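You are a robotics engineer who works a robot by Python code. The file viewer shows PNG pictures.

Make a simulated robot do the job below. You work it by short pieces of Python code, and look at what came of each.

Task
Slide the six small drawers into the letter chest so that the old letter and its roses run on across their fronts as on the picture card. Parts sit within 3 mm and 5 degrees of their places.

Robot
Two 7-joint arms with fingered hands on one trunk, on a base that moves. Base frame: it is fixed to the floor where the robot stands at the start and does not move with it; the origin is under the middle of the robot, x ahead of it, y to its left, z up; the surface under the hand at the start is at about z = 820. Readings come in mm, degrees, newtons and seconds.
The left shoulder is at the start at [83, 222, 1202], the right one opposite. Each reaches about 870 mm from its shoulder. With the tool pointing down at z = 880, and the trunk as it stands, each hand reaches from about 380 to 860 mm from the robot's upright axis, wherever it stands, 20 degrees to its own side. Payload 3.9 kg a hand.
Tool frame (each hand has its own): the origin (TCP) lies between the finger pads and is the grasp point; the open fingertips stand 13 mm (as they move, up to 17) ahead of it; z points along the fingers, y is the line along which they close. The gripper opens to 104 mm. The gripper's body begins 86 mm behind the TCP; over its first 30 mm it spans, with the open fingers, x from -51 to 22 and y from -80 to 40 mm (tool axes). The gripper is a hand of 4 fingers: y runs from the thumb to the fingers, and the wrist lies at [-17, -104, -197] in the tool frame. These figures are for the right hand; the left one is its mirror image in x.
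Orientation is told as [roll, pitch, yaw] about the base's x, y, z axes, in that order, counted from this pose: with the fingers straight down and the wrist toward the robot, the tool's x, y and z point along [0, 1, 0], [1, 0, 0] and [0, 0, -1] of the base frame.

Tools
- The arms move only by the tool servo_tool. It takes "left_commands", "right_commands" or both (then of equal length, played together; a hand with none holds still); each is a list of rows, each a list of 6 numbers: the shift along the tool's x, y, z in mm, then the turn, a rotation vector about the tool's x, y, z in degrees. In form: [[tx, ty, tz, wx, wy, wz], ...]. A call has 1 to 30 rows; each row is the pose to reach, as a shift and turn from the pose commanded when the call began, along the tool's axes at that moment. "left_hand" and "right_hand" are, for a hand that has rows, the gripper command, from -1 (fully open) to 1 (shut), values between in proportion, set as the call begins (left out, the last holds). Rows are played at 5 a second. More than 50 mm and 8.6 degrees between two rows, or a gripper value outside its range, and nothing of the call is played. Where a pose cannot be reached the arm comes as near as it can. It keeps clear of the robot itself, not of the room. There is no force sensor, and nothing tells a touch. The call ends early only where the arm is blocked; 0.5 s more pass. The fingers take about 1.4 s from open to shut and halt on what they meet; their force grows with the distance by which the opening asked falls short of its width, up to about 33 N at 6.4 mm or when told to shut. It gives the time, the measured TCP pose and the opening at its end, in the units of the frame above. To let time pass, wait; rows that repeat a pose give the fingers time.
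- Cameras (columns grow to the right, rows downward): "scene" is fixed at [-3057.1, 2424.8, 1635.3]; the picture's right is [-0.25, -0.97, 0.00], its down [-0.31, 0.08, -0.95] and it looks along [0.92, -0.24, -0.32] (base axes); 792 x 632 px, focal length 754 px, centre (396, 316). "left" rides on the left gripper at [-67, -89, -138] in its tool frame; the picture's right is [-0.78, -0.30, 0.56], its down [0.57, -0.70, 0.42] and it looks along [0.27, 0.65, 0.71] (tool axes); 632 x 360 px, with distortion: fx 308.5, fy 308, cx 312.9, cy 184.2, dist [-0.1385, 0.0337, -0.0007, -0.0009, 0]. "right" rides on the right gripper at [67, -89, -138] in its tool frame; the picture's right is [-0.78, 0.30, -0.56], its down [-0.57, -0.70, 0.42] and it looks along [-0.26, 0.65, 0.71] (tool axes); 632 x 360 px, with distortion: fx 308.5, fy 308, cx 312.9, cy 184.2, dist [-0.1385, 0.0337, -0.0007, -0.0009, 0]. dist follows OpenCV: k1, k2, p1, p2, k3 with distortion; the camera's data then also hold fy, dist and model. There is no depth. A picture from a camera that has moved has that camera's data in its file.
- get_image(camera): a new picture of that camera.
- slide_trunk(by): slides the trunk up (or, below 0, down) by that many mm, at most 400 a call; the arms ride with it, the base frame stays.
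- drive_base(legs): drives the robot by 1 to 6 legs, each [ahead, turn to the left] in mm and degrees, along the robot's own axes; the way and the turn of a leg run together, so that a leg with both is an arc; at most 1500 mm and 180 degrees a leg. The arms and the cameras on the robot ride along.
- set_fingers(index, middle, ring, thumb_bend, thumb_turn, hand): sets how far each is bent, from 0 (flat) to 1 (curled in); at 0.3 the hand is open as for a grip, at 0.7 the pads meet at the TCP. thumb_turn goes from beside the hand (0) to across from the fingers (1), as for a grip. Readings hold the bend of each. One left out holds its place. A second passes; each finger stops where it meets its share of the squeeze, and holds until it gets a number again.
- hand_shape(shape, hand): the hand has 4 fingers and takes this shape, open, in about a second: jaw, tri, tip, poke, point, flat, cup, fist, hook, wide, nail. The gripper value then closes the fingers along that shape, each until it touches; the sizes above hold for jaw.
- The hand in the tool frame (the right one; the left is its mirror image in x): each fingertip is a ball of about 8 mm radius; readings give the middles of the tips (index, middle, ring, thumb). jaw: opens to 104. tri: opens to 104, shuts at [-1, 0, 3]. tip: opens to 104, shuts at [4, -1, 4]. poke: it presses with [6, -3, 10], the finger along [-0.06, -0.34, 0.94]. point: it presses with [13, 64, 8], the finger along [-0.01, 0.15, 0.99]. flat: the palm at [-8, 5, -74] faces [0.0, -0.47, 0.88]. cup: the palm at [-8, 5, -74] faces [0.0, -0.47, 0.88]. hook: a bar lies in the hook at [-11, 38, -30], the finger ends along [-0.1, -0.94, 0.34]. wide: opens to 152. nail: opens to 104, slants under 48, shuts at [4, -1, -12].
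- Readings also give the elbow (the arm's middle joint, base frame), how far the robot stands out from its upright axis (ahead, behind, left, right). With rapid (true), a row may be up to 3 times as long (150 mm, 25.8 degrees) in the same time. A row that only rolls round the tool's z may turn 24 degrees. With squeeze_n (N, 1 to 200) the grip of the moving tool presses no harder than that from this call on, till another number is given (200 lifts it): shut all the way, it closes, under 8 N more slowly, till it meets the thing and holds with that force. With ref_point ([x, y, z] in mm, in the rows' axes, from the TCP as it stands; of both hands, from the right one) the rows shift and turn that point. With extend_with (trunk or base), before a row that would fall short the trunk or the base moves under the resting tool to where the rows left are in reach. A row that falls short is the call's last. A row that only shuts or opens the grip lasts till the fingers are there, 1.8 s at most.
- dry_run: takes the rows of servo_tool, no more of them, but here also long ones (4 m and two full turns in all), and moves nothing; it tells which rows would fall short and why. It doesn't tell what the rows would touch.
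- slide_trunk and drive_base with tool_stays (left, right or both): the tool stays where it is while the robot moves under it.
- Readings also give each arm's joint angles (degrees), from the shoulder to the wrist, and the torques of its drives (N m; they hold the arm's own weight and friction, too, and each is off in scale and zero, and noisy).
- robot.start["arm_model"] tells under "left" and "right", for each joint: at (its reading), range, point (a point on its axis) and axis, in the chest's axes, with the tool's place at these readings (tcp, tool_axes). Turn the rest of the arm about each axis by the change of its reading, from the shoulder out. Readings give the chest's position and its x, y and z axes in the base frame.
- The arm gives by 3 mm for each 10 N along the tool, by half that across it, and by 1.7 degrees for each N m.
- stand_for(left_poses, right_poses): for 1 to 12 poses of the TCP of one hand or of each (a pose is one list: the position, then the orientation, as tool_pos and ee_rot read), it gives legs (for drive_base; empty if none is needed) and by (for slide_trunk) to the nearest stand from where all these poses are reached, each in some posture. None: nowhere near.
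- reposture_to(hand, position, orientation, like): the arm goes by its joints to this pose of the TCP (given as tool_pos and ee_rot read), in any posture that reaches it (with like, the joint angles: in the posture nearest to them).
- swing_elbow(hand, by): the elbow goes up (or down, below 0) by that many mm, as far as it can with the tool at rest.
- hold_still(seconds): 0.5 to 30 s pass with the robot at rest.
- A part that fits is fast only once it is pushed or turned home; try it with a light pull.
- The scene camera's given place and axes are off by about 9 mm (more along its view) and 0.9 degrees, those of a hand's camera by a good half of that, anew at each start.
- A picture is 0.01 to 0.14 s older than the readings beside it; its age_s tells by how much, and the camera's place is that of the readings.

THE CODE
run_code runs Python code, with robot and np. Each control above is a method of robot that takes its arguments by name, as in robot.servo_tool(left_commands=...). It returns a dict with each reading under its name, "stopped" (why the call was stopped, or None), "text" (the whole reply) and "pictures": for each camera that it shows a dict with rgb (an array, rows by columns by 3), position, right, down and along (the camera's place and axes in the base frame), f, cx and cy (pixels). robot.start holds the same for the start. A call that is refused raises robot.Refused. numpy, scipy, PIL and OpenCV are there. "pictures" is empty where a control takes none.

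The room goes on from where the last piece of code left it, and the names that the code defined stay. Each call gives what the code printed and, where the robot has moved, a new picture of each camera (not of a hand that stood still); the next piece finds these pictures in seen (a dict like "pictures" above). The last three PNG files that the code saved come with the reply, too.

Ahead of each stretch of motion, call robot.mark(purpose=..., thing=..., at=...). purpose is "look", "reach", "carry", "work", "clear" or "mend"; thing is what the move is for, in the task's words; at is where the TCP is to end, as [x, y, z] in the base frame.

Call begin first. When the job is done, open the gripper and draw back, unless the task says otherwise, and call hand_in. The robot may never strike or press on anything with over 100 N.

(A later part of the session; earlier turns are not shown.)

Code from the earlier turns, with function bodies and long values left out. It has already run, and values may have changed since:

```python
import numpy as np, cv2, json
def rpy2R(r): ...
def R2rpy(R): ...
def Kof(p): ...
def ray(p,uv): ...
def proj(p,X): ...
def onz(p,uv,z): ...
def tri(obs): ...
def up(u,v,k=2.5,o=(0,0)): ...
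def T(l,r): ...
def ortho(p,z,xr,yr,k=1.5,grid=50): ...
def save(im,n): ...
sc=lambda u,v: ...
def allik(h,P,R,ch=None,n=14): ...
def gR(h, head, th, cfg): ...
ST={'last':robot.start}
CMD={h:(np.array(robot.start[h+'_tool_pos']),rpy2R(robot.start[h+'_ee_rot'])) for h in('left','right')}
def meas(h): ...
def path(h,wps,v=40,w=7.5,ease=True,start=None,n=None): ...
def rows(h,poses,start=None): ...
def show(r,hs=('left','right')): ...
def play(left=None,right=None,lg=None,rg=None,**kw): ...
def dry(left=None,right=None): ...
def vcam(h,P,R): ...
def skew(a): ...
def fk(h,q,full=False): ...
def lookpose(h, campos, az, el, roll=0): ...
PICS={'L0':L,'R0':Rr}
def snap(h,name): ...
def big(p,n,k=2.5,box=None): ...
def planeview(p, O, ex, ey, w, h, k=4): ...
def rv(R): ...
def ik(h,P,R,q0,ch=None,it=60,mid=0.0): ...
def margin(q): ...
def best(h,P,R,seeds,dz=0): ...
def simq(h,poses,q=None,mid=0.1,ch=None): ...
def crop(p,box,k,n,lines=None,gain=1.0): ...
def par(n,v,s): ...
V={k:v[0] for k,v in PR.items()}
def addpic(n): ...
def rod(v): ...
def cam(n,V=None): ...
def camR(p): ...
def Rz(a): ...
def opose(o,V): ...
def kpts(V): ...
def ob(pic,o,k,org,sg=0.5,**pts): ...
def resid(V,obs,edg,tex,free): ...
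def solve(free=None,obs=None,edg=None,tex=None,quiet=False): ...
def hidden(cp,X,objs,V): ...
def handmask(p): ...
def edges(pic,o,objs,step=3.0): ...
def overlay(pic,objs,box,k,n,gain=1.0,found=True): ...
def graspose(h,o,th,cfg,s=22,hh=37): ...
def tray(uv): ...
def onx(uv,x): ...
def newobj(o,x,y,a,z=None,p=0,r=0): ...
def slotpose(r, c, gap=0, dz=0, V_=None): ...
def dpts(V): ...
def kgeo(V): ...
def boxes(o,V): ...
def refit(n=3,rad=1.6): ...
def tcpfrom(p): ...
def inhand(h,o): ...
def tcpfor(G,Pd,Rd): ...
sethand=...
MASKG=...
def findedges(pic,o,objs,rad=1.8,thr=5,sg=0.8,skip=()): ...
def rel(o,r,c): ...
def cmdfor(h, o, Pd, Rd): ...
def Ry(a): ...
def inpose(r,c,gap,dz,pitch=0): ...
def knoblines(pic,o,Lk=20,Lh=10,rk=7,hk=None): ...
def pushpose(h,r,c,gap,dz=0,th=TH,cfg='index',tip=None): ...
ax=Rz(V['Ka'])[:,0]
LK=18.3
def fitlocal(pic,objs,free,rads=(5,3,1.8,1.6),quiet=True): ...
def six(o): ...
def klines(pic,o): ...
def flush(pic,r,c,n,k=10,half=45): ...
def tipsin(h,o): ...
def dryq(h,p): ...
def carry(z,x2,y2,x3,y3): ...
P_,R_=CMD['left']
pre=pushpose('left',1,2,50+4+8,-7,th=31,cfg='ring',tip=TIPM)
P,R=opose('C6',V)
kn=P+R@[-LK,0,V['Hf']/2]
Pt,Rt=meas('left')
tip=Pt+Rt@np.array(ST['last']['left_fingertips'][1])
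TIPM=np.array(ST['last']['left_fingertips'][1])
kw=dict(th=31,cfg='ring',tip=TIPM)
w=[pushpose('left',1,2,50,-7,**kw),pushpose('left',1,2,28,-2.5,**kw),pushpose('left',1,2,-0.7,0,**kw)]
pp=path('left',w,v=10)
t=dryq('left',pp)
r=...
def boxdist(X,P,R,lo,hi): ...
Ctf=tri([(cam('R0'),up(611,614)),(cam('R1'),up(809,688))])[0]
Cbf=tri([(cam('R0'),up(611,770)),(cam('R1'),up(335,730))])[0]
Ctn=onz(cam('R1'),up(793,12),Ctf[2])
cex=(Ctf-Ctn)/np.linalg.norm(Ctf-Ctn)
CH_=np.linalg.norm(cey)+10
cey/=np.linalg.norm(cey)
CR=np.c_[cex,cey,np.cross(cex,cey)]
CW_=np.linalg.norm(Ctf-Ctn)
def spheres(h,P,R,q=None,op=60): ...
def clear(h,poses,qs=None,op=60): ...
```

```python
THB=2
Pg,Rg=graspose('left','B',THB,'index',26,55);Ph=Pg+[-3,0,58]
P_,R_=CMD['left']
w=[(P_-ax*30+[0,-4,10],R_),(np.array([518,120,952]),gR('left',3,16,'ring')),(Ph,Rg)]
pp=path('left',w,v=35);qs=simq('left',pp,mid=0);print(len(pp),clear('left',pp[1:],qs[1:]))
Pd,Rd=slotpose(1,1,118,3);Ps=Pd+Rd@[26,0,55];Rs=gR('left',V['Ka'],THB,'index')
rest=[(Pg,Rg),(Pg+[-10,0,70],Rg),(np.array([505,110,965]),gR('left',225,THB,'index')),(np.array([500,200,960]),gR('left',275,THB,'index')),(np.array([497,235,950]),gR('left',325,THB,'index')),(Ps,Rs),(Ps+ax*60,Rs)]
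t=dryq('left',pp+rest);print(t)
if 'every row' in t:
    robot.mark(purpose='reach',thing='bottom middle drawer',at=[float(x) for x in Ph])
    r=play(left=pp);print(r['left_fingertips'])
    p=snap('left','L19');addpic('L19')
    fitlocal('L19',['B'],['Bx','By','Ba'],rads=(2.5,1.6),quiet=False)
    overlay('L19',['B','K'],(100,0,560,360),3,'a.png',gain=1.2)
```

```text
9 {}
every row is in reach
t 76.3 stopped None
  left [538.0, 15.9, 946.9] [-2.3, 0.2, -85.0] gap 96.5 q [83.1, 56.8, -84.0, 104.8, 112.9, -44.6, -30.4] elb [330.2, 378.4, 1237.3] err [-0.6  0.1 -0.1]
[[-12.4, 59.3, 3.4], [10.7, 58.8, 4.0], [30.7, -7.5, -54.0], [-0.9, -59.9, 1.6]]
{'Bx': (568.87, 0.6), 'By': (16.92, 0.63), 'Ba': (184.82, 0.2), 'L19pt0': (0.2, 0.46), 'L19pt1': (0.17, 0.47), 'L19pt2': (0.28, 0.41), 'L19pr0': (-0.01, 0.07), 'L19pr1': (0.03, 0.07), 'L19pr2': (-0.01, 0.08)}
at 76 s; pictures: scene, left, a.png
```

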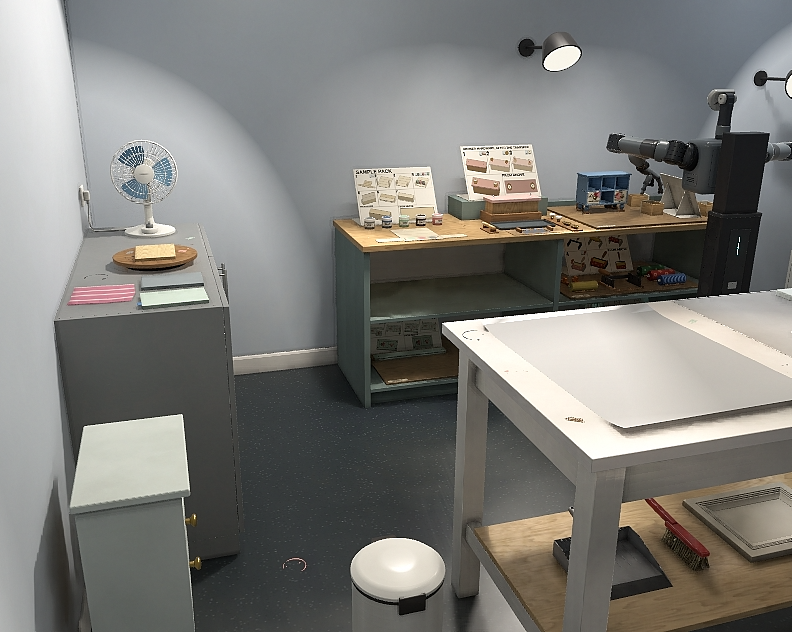

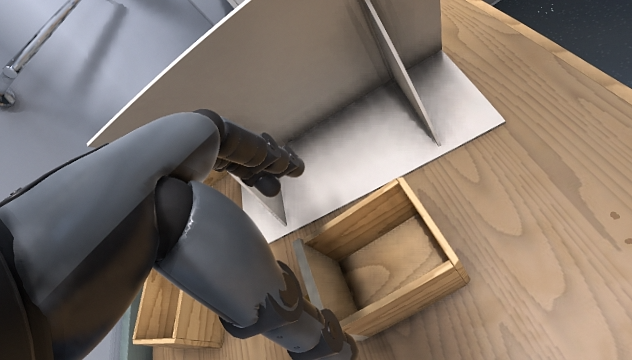

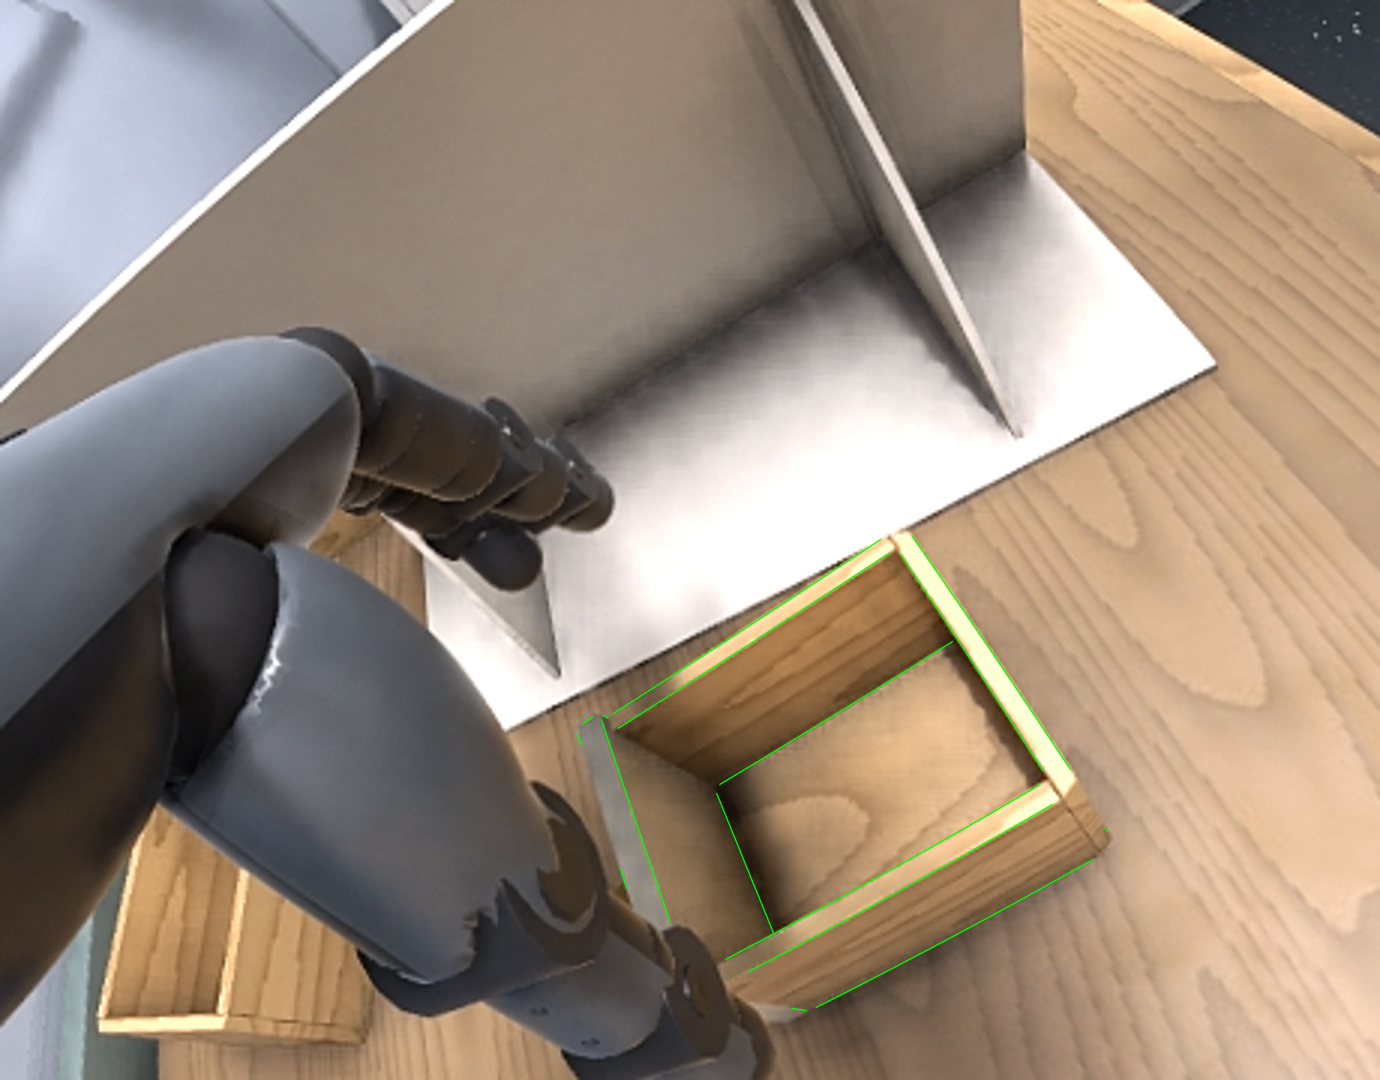

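```python
V['Bx'],V['By'],V['Ba']=568.1,17.5,184.85
Pg,Rg=graspose('left','B',THB,'index',26,54.5)
robot.mark(purpose='reach',thing='bottom middle drawer',at=[float(x) for x in Pg])
r=play(left=path('left',[(Pg,Rg)],v=18))
e=np.array(r['left_tool_pos'])-Pg
if np.abs(e).max()<3.5:
    r=play(left=[CMD['left']],lg=1,squeeze_n=18);print(r['left_fingertips'])
p=snap('left','L20');addpic('L20');p['mask']=MASKG
newobj('B2',V['Bx'],V['By'],V['Ba'],V['zt'],0,0)
fitlocal('L20',['B2'],six('B2'),rads=(2.5,1.5,1.3),quiet=False);tipsin('left','B2')
overlay('L20',['B2'],(200,60,560,360),3,'a.png',gain=1.2);
```

```text
t 77.8 stopped None
  left [541.9, 16.5, 888.9] [-2.1, 0.1, -85.0] gap 96.5 q [78.7, 52.8, -86.9, 100.7, 110.1, -40.4, -33.4] elb [337.2, 368.6, 1210.5] err [-0.3  1.2  0.4]
t 79.1 stopped None
  left [542.2, 16.3, 888.6] [-2.1, 0.1, -85.0] gap 78.5 q [78.7, 52.7, -86.9, 100.7, 110.1, -40.4, -33.4] elb [336.9, 372.7, 1209.1] err [0.  1.  0.1]
[[-12.0, 53.1, 4.5], [12.1, 44.0, 4.1], [30.7, -7.5, -54.0], [0.3, -46.1, 3.1]]
{'B2x': (567.68, 0.6), 'B2y': (18.47, 0.66), 'B2z': (834.58, 0.64), 'B2a': (184.66, 0.21), 'B2p': (-0.48, 0.19), 'B2r': (0.0, 0.17), 'L20pt0': (-0.0, 0.5), 'L20pt1': (0.0, 0.5), 'L20pt2': (0.0, 0.5), 'L20pr0': (0.0, 0.08), 'L20pr1': (0.0, 0.08), 'L20pr2': (0.0, 0.08)}
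tips in drawer [[37.8, 53.3, 49.6], [13.8, 44.0, 49.3], [-6.1, -7.5, 106.9], [26.1, -46.0, 50.8]]
at 79 s; pictures: scene, left, a.png
```

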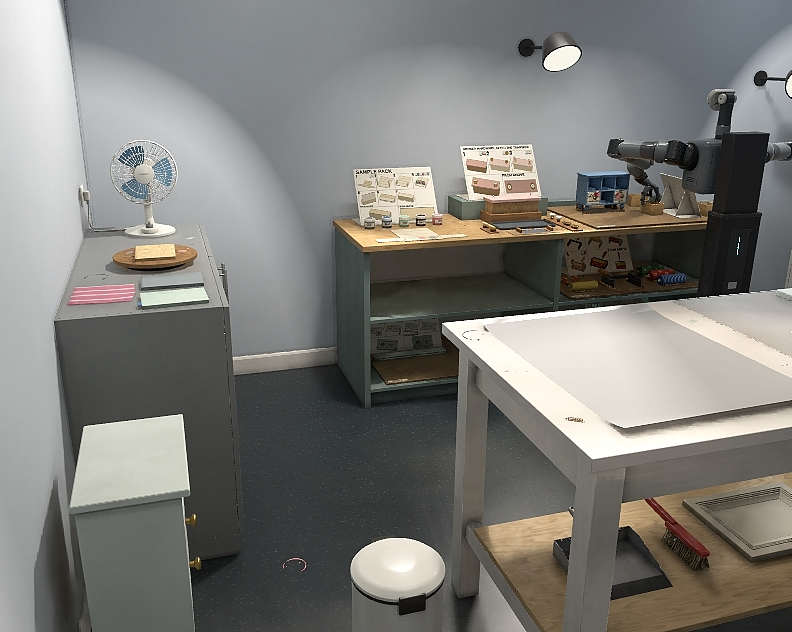

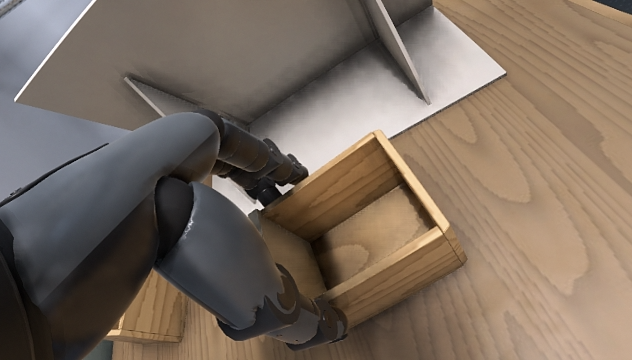

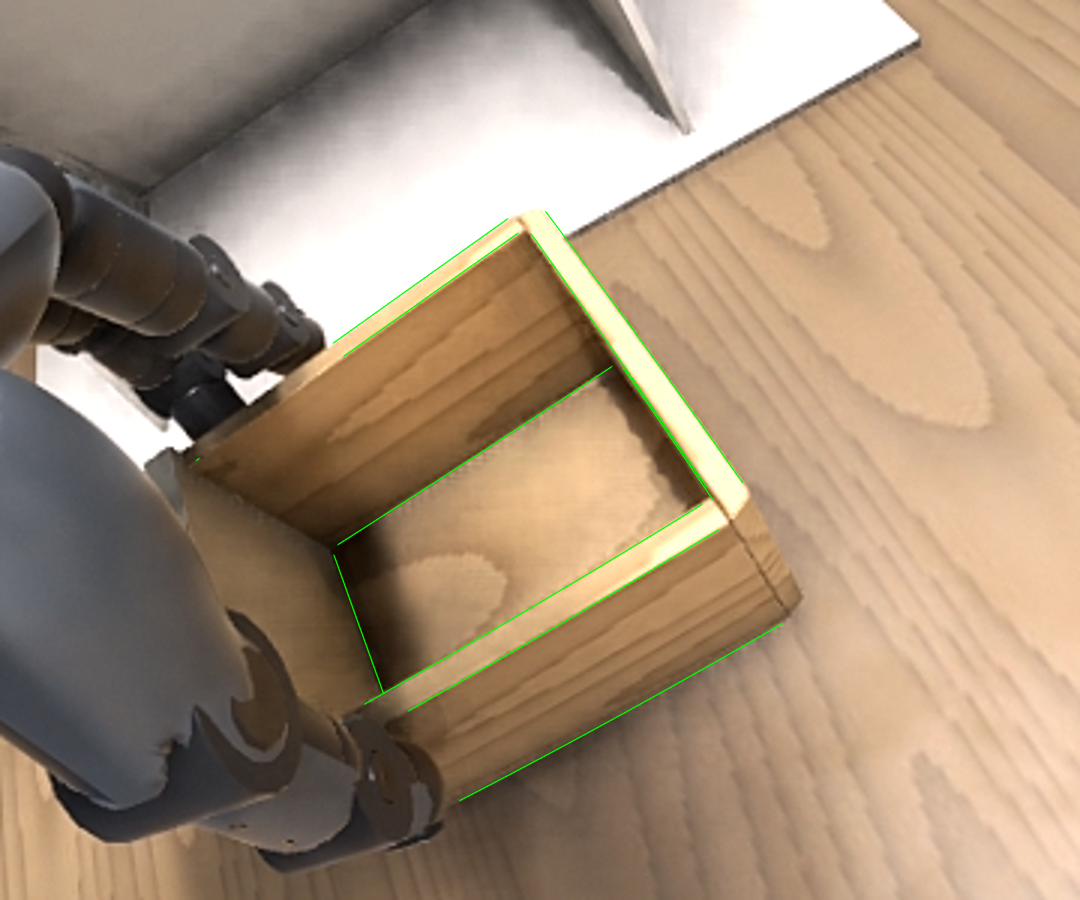

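```python
print(ST['last']['left_bend'])
robot.mark(purpose='mend',thing='bottom middle drawer',at=[float(x) for x in Pg])
r=play(left=[CMD['left']],lg=1,squeeze_n=200);print(r['left_fingertips'],r['left_bend'])
p=snap('left','L20');p['mask']=MASKG
crop(p,(200,90,400,360),5,'a.png',gain=1.6);
```

```text
[0.34, 0.42, 0.95, 0.42, 0.99]
t 79.8 stopped None
  left [542.1, 16.6, 888.8] [-2.1, 0.1, -85.0] gap 68.5 q [78.8, 52.7, -86.9, 100.7, 110.0, -40.4, -33.3] elb [337.0, 371.8, 1209.8] err [-0.1  1.3  0.3]
[[-10.5, 45.4, 6.0], [11.6, 44.8, 4.2], [30.3, -7.2, -60.7], [0.8, -40.1, 2.6]] [0.39, 0.41, 0.99, 0.49, 1.0]
at 80 s; pictures: scene, left, a.png
```

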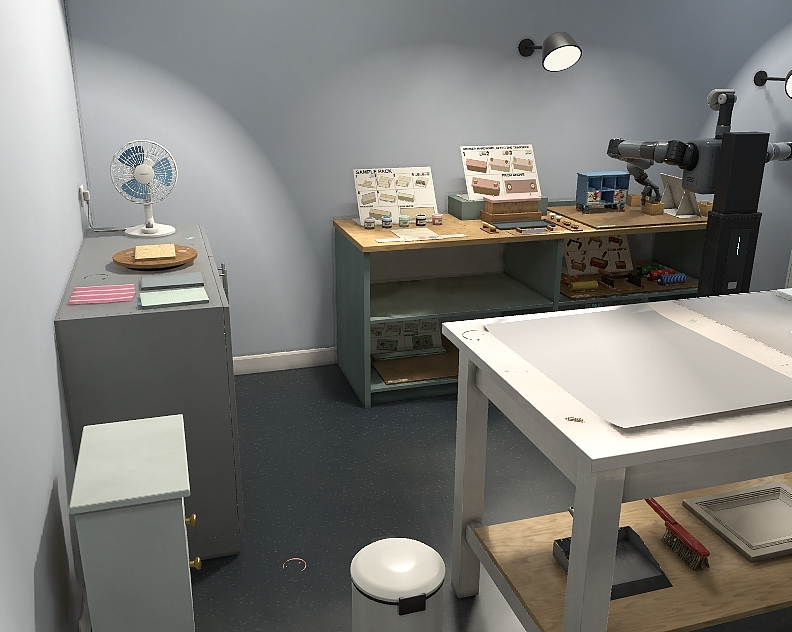

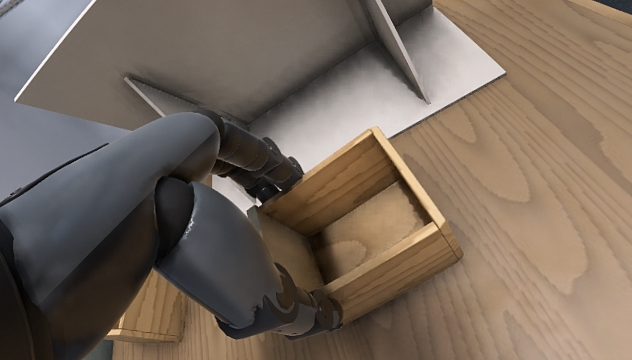

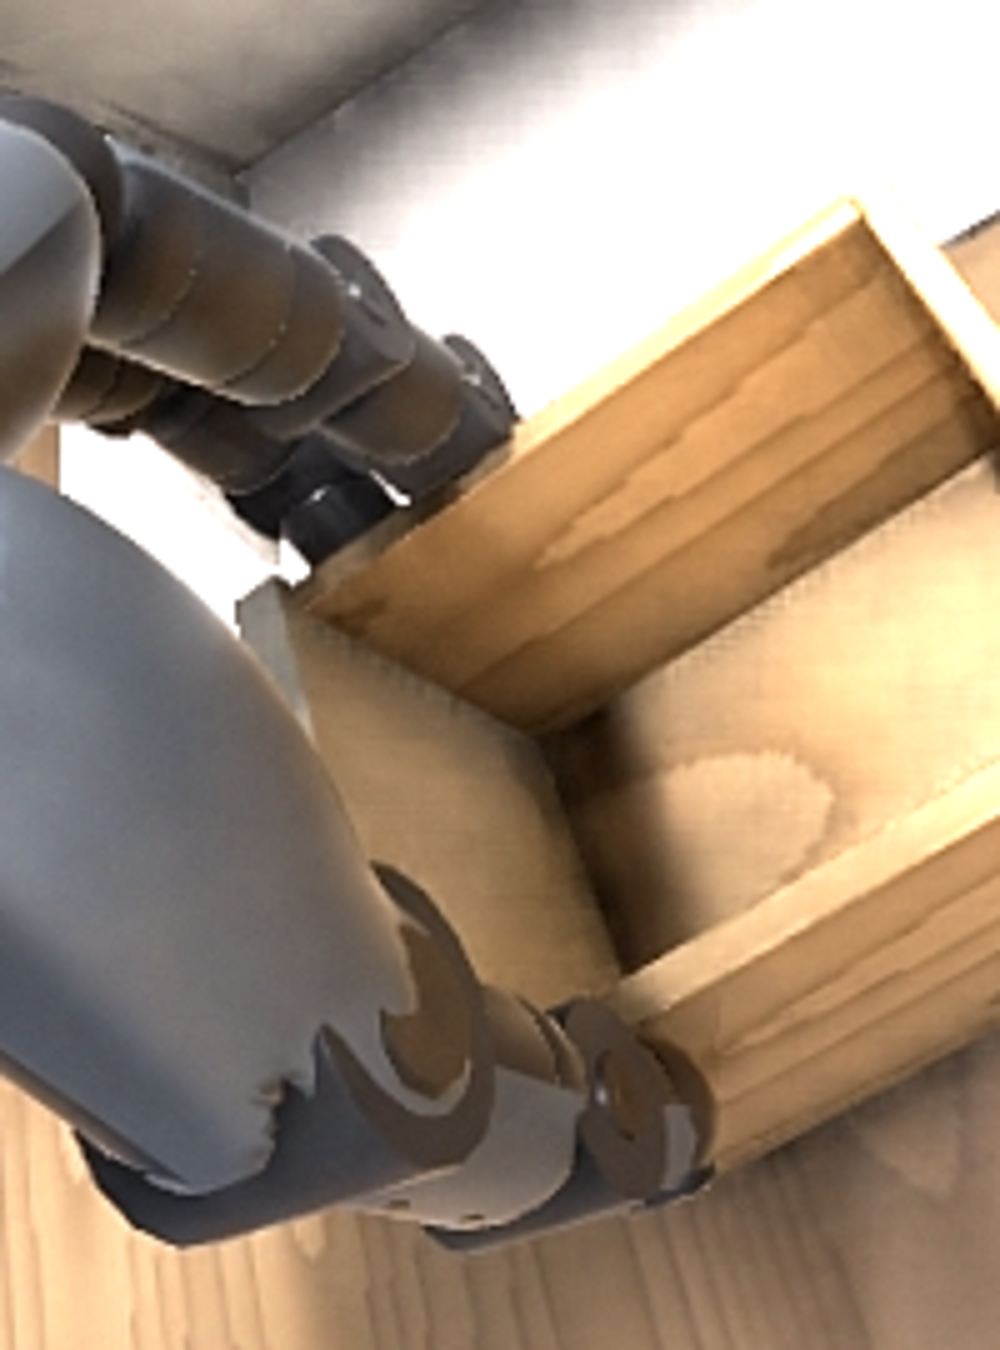

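```python
V['B2y']-=3
fitlocal('L20',['B2'],six('B2'),rads=(3,1.5,1.3),quiet=False);tipsin('left','B2')
a=overlay('L20',['B2'],(200,60,560,360),2,None,gain=1.2)
G=inhand('left','B2')
Pd,Rd=slotpose(1,1,118,3.3);Ps,Rs=tcpfor(G,Pd,Rd);print(Ps,R2rpy(Rs))
P_,R_=CMD['left']
w=[(P_+[-8,2,40],R_),(np.array([510,90,958]),gR('left',210,THB,'index')),(np.array([502,190,955]),gR('left',265,THB,'index')),(np.array([496,236,948]),gR('left',320,THB,'index')),(Ps,Rs)]
pp=path('left',w,v=28,w=7.8);qs=simq('left',pp,mid=0)
def dclear(poses,G,filled):
    pts=np.array([[u,v,h] for u in np.linspace(0,100,6) for v in np.linspace(-38,38,5) for h in(0,32,65)]+[[-18,0,32]],float);res={}
    Pk,Rk=opose('K',V);w_=V['cW']/2
    for i,(p_,r_) in enumerate(poses):
        X=(pts@G[1].T+G[0])@r_.T+p_
        d={'chest':boxdist(X,Pk,Rk,[0,-w_,0],[106,w_,208]).min(),'top':boxdist(X,Pk,Rk,[-6.3,-w_-7.6,200],[106,w_+7.6,208]).min(),'card':boxdist(X,Ctn,CR,[0,0,-3],[CW_,CH_,3]).min()}
        for rc in filled: d[rc]=boxdist(X,*slotpose(*rc),[-19,-8,24],[0,8,41]).min()
        for k,x in d.items():
            if x<res.get(k,(60,))[0]:res[k]=(round(float(x)),i)
    return res
FILLED=[(1,0),(1,2)]
print(len(pp),clear('left',pp,qs,op=45),dclear(pp,G,FILLED))
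t=dryq('left',pp+[(Ps+ax*60,Rs)]);print(t)
save(a,'a.png')
```

```text
{'B2x': (568.49, 0.6), 'B2y': (15.05, 0.66), 'B2z': (834.85, 0.64), 'B2a': (184.55, 0.21), 'B2p': (-0.34, 0.19), 'B2r': (0.44, 0.17), 'L20pt0': (0.0, 0.5), 'L20pt1': (0.0, 0.5), 'L20pt2': (-0.0, 0.5), 'L20pr0': (-0.0, 0.08), 'L20pr1': (0.0, 0.08), 'L20pr2': (-0.0, 0.08)}
tips in drawer [[36.8, 42.2, 47.7], [14.7, 41.4, 48.8], [-5.6, -10.1, 113.6], [26.1, -43.4, 51.6]]
[508.1 238.9 941.8] [-1.8  0.5 92.4]
26 {('chest', 'flange'): (18, 0), ('chest', 'cam'): (26, 25)} {'chest': (16, 22), (1, 2): (20, 15), (1, 0): (38, 25)}
every row is in reach
at 80 s; pictures: scene, a.png
```

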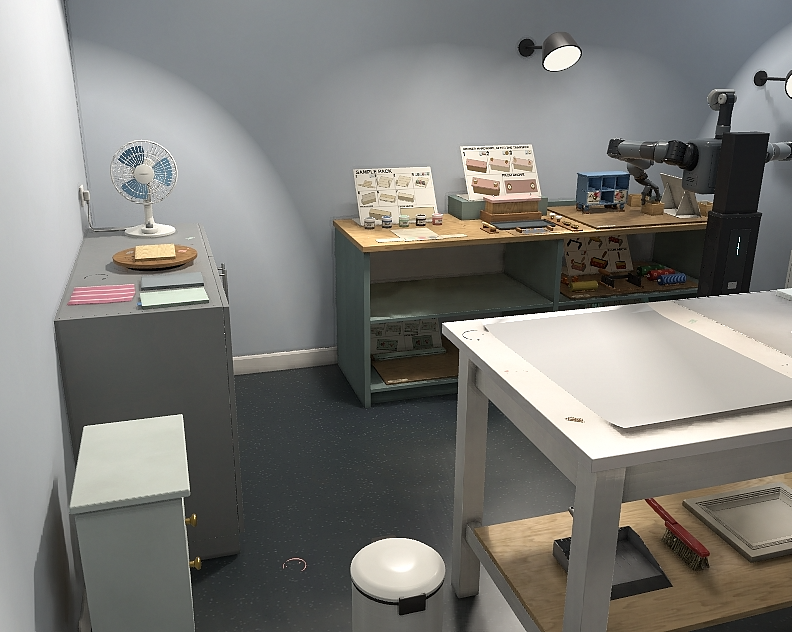

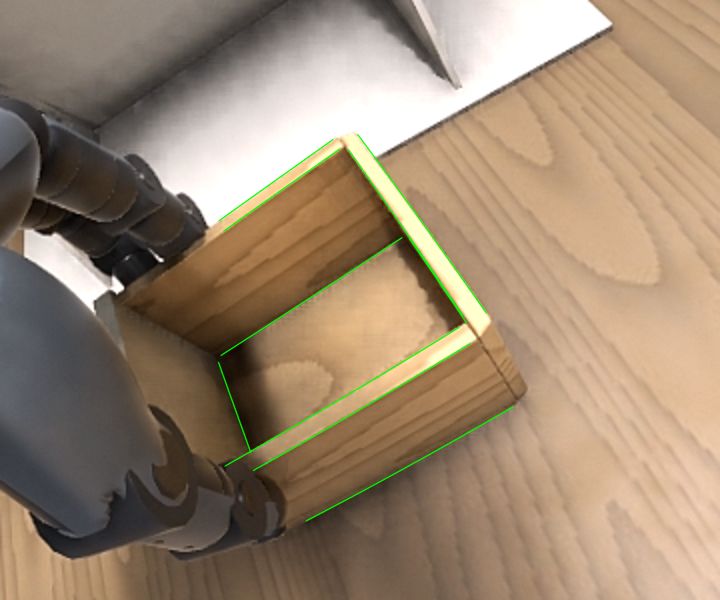

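```python
robot.mark(purpose='carry',thing='bottom middle drawer',at=[float(x) for x in Ps])
r=play(left=pp);print(r['left_fingertips'])
p=snap('left','L21');addpic('L21');p['mask']=MASKG;sethand('B3','left',G)
overlay('L21',['B3','K'],(200,0,632,360),3,'a.png',gain=1.2)
sn=robot.get_image(camera='scene')['pictures']['scene'];crop(sn,(570,160,660,225),12,'b.png',gain=1.3);
```

```text
t 85.4 stopped None
  left [508.3, 240.6, 942.7] [-1.9, 0.5, 92.2] gap 64.7 q [76.4, 65.5, -85.4, 120.9, 73.2, -108.1, 164.2] elb [297.4, 419.0, 1228.9] err [0.2 1.7 0.9]
[[-11.1, 45.9, 6.7], [11.6, 44.8, 4.2], [29.9, -3.8, -64.8], [-1.4, -40.1, 2.7]]
at 85 s; pictures: scene, left, a.png, b.png
```

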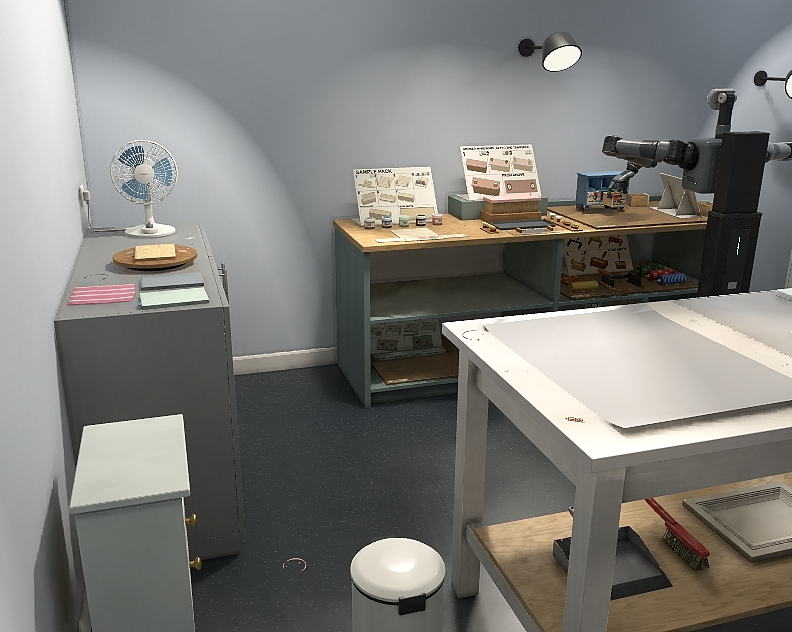

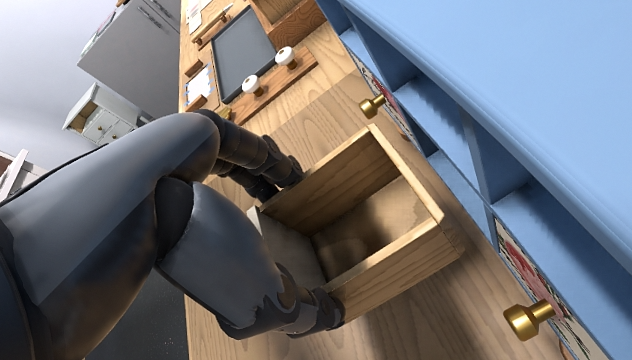

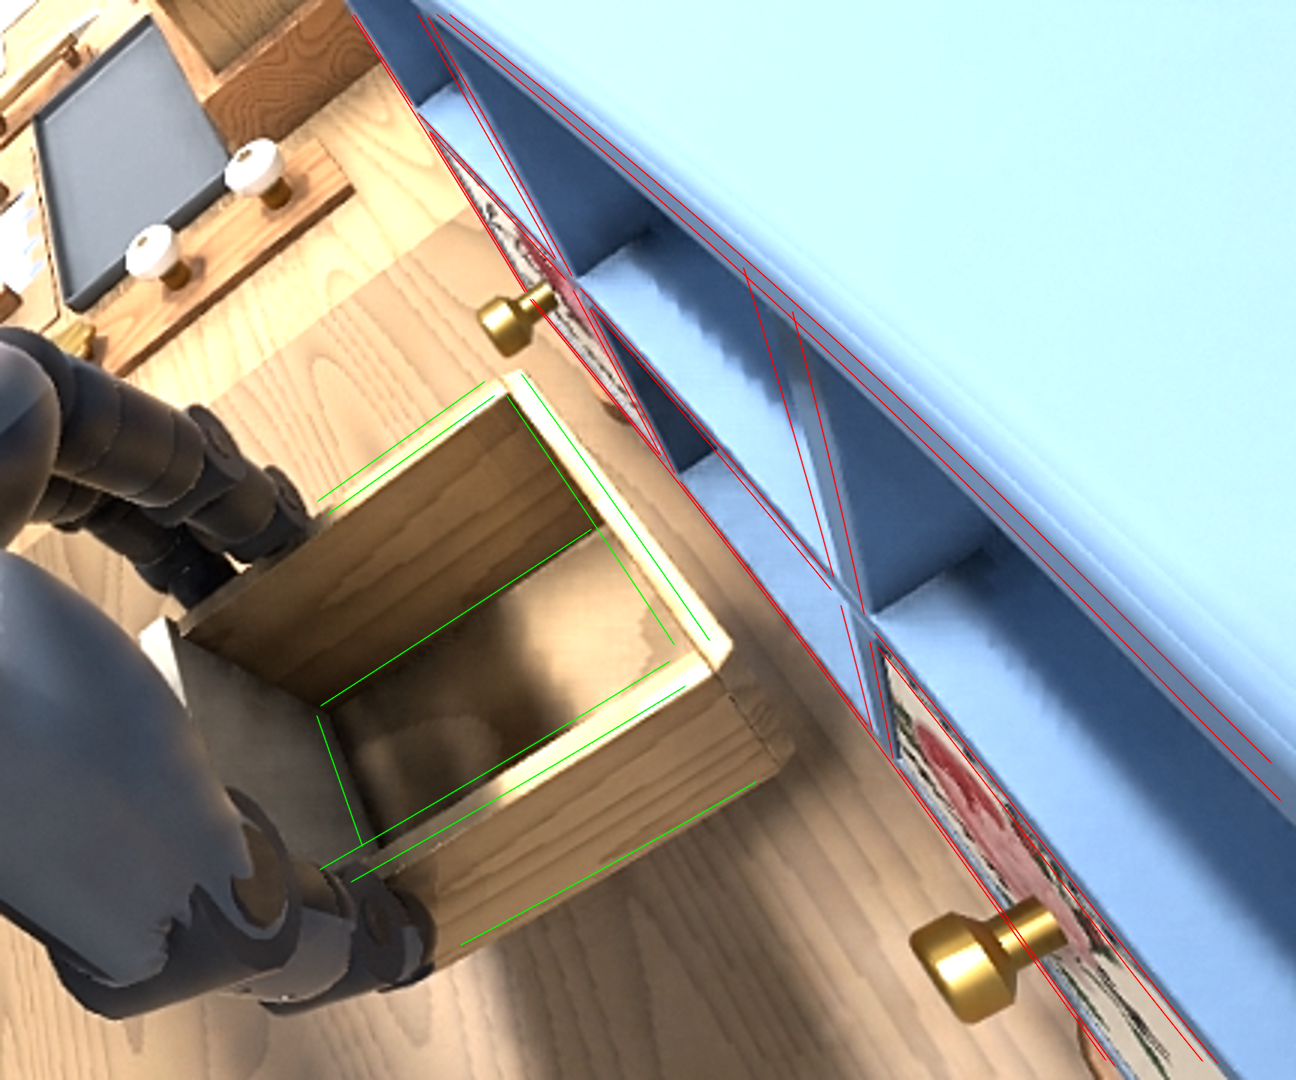

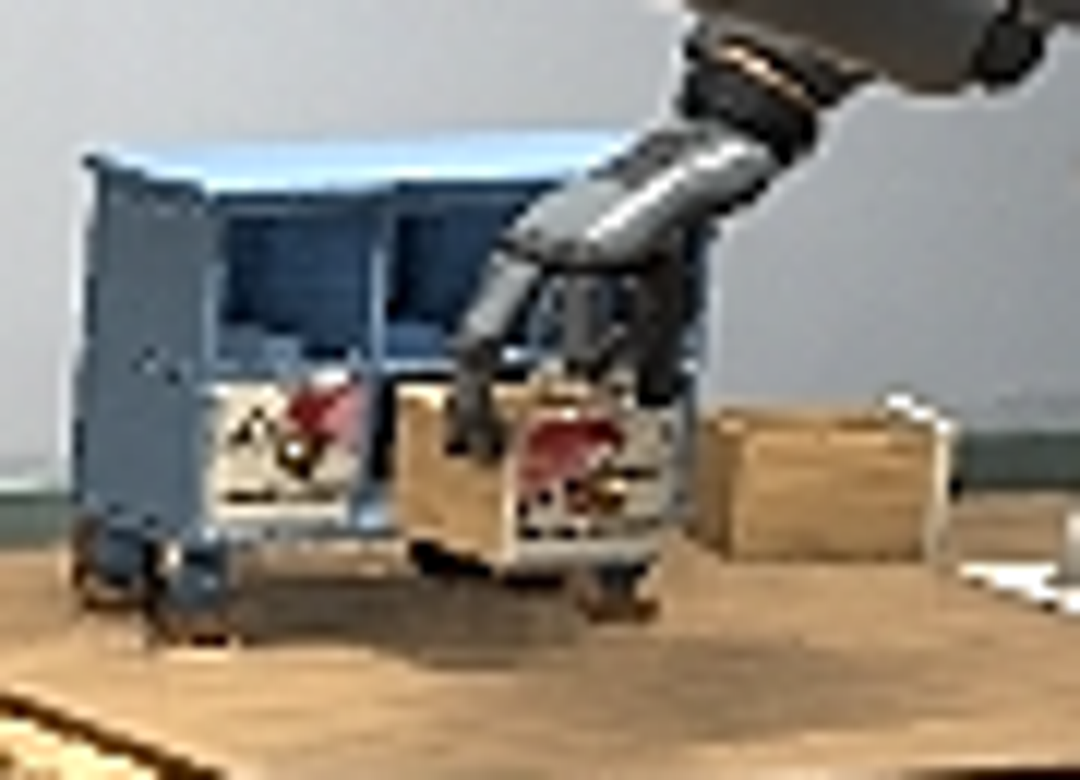

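```python
V['B3x']+=1.5
fitlocal('L21',['B3'],six('B3'),rads=(3.5,2),quiet=True)
fitlocal('L21',['B3','K'],six('B3'),rads=(1.6,1.3),quiet=False);tipsin('left','B3');rel('B3',1,1)
overlay('L21',['B3','K'],(300,100,600,360),4,'a.png',gain=1.2)
def flush(pic,r,c,n,k=10,half=45,ds=(0,)):
    ls=[];cc=cam(pic)
    for d in ds:
        P,R=slotpose(r,c,-d,0);newobj('T',P[0],P[1],V['Ka'],P[2],0,0)
        ls+=klines(pic,'T');dp=dpts(V)
        cs=np.array([dp[x] for x in('FTL','FTR','FBR','FBL','FTL')],float);X=np.vstack([np.linspace(cs[i],cs[i+1],12) for i in range(4)])
        ls.append((proj(cc,P+X@R.T),(0,255,0)))
    m=ls[2][0].mean(0).round().astype(int);box=(m[0]-half,m[1]-half,m[0]+half,m[1]+half)
    print('px per mm depth',proj(cc,P+R@[1,0,32])-proj(cc,P+R@[0,0,32]))
    im=np.hstack([crop(PICS[pic],box,k,None,ls,1.2),crop(PICS[pic],box,k,None,None,1.2)])
    if n: save(im,n)
    return im
flush('L21',1,2,'b.png',8,50);flush('L21',1,0,'c.png',10,35);
```

```text
{'B3x': (484.62, 0.18), 'B3y': (241.5, 0.43), 'B3z': (886.59, 0.56), 'B3a': (3.18, 0.2), 'B3p': (-1.16, 0.18), 'B3r': (-0.01, 0.17), 'L21pt0': (-0.23, 0.29), 'L21pt1': (-0.72, 0.25), 'L21pt2': (0.64, 0.41), 'L21pr0': (-0.0, 0.06), 'L21pr1': (-0.09, 0.06), 'L21pr2': (0.04, 0.05)}
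tips in drawer [[36.7, 43.4, 48.7], [13.9, 42.7, 50.9], [-6.1, -4.9, 120.1], [25.5, -42.4, 53.3]]
B3 front [-114.85, 0.21, 1.87] back [-15.21, 2.33, 3.88] yaw,pitch,roll [1.22, -1.16, -0.01]
px per mm depth [ 2.1 -1.1]
px per mm depth [ 1.1 -0.8]
at 85 s; pictures: a.png, b.png, c.png
```

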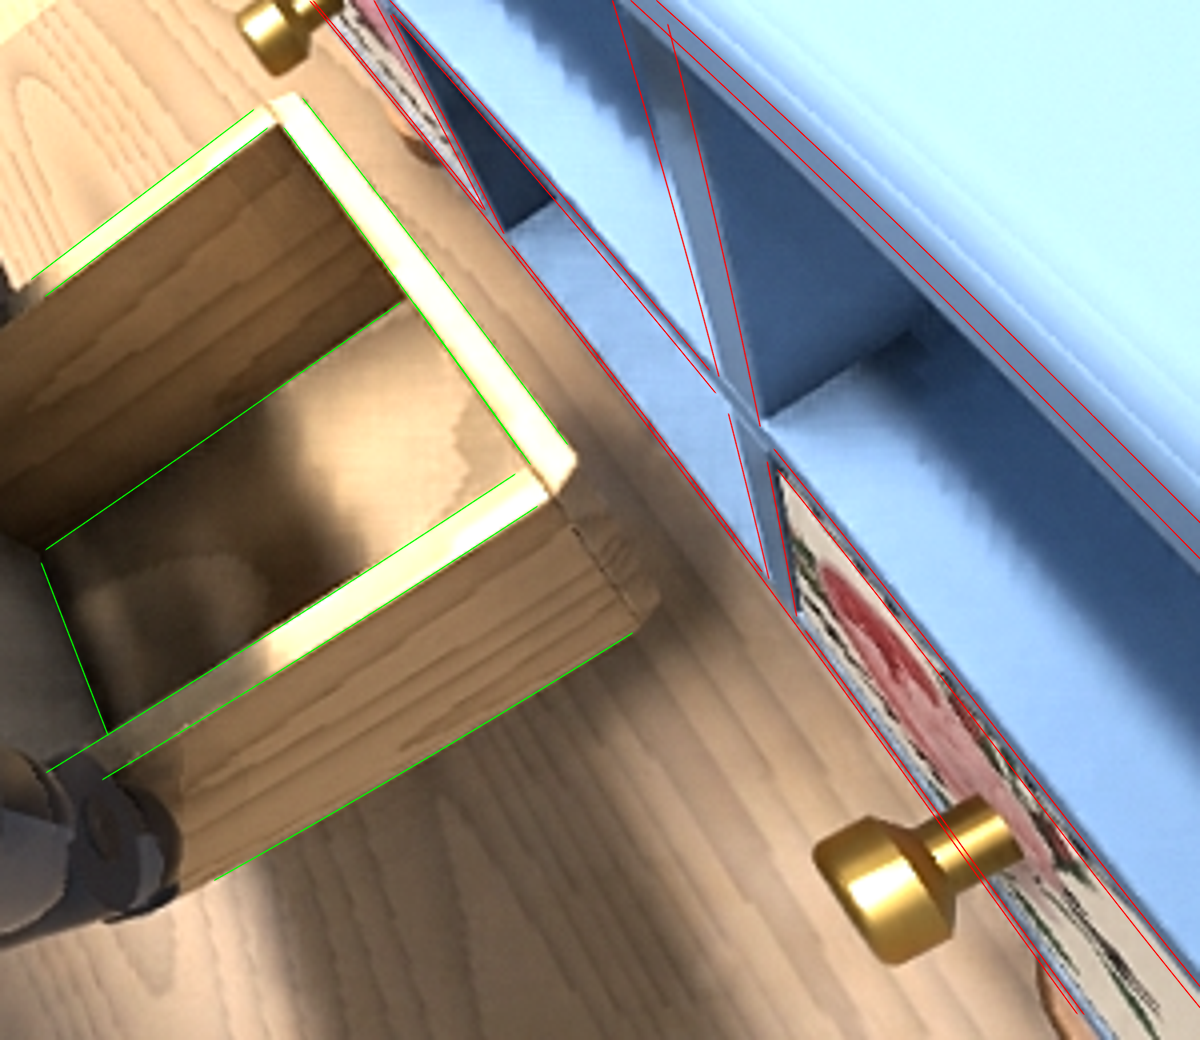

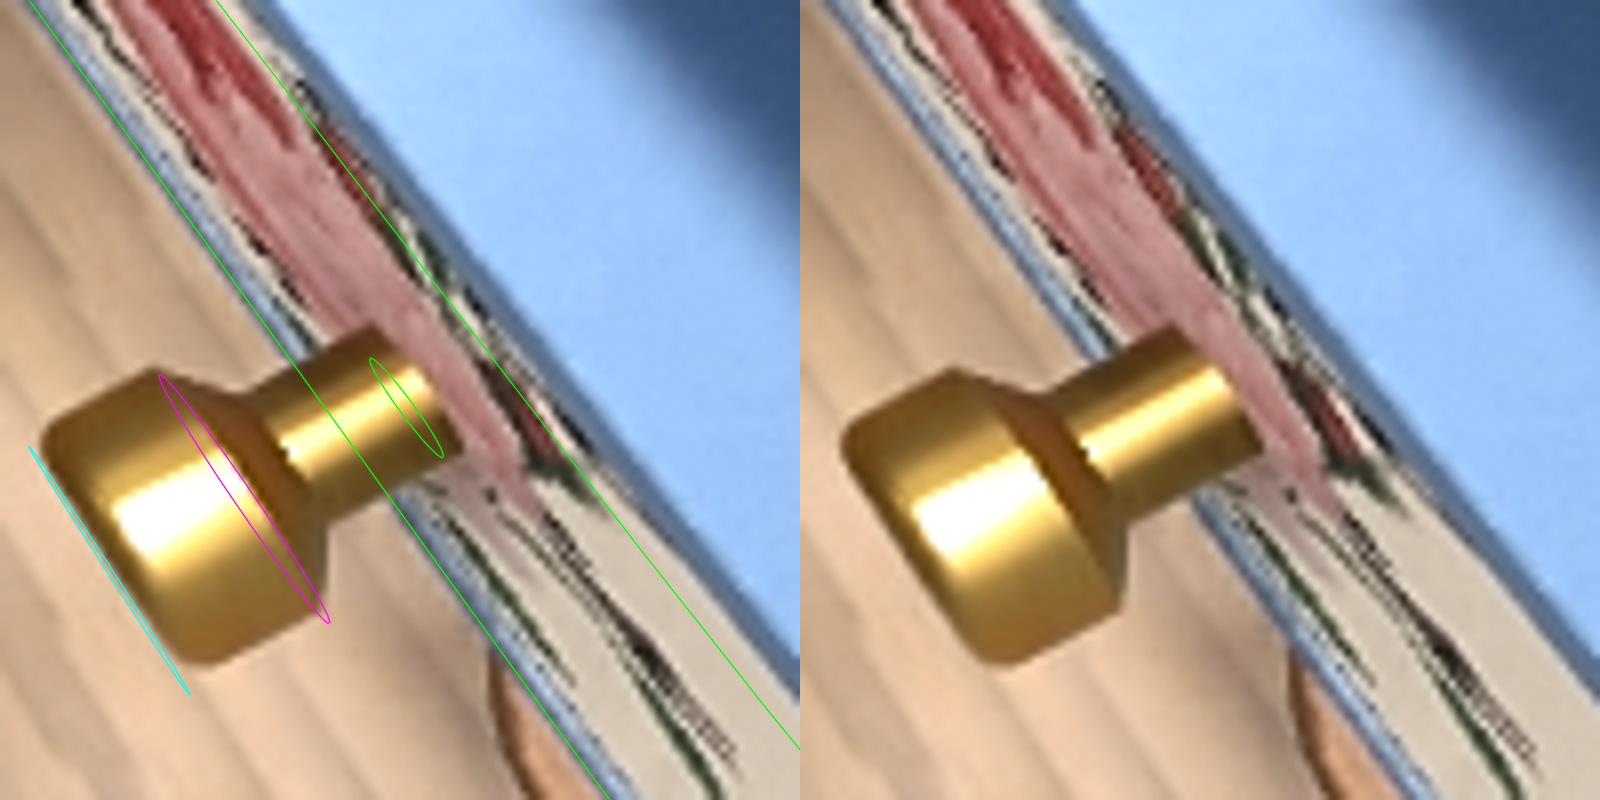

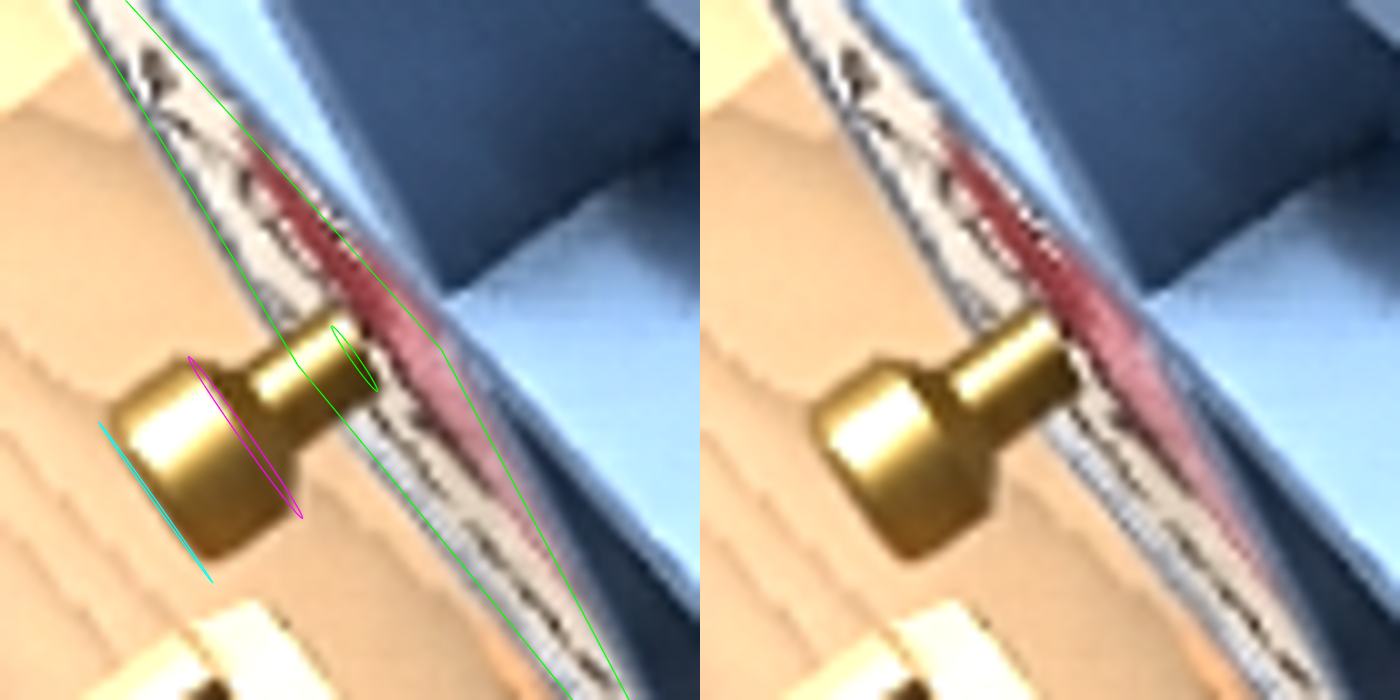

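```python
w=[cmdfor('left','B3',*inpose(1,1,107,3.0,-.3)),cmdfor('left','B3',*inpose(1,1,75,3.0,-.3)),cmdfor('left','B3',*inpose(1,1,56,1.8,-.3))]
G=inhand('left','B3')
pp=path('left',w[:1],v=4,w=.8,ease=False)+path('left',w[1:],start=w[0],v=10);print(len(pp),clear('left',pp,op=45))
t=dryq('left',pp);print(t)
if 'every row' in t:
    robot.mark(purpose='carry',thing='bottom middle drawer',at=[float(x) for x in w[-1][0]])
    r=play(left=pp);print(r['left_fingertips'])
    p=snap('left','L22');addpic('L22');p['mask']=MASKG;sethand('B4','left',G)
    overlay('L22',['B4','K'],(0,0,632,360),2,'a.png',gain=1.2);
    sn=robot.get_image(camera='scene')['pictures']['scene'];crop(sn,(570,160,660,225),12,'b.png',gain=1.3);
```

```text
10 {('chest', 'cam'): (19, 9), ('chest', 'palm'): (3, 9), ('chest', 'thumb'): (8, 9), ('chest', 'finger'): (9, 9), ('chest', 'heel'): (16, 9)}
every row is in reach
t 87.9 stopped None
  left [566.5, 240.3, 941.6] [-1.1, 0.5, 91.2] gap 64.7 q [78.5, 59.0, -86.4, 106.8, 71.9, -105.9, 155.4] elb [320.8, 395.1, 1221.6] err [-1.2  0.1  0.2]
[[-11.1, 45.9, 6.7], [11.6, 45.9, 4.5], [29.9, -3.8, -64.8], [0.1, -39.5, 2.9]]
at 88 s; pictures: scene, left, a.png, b.png
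```

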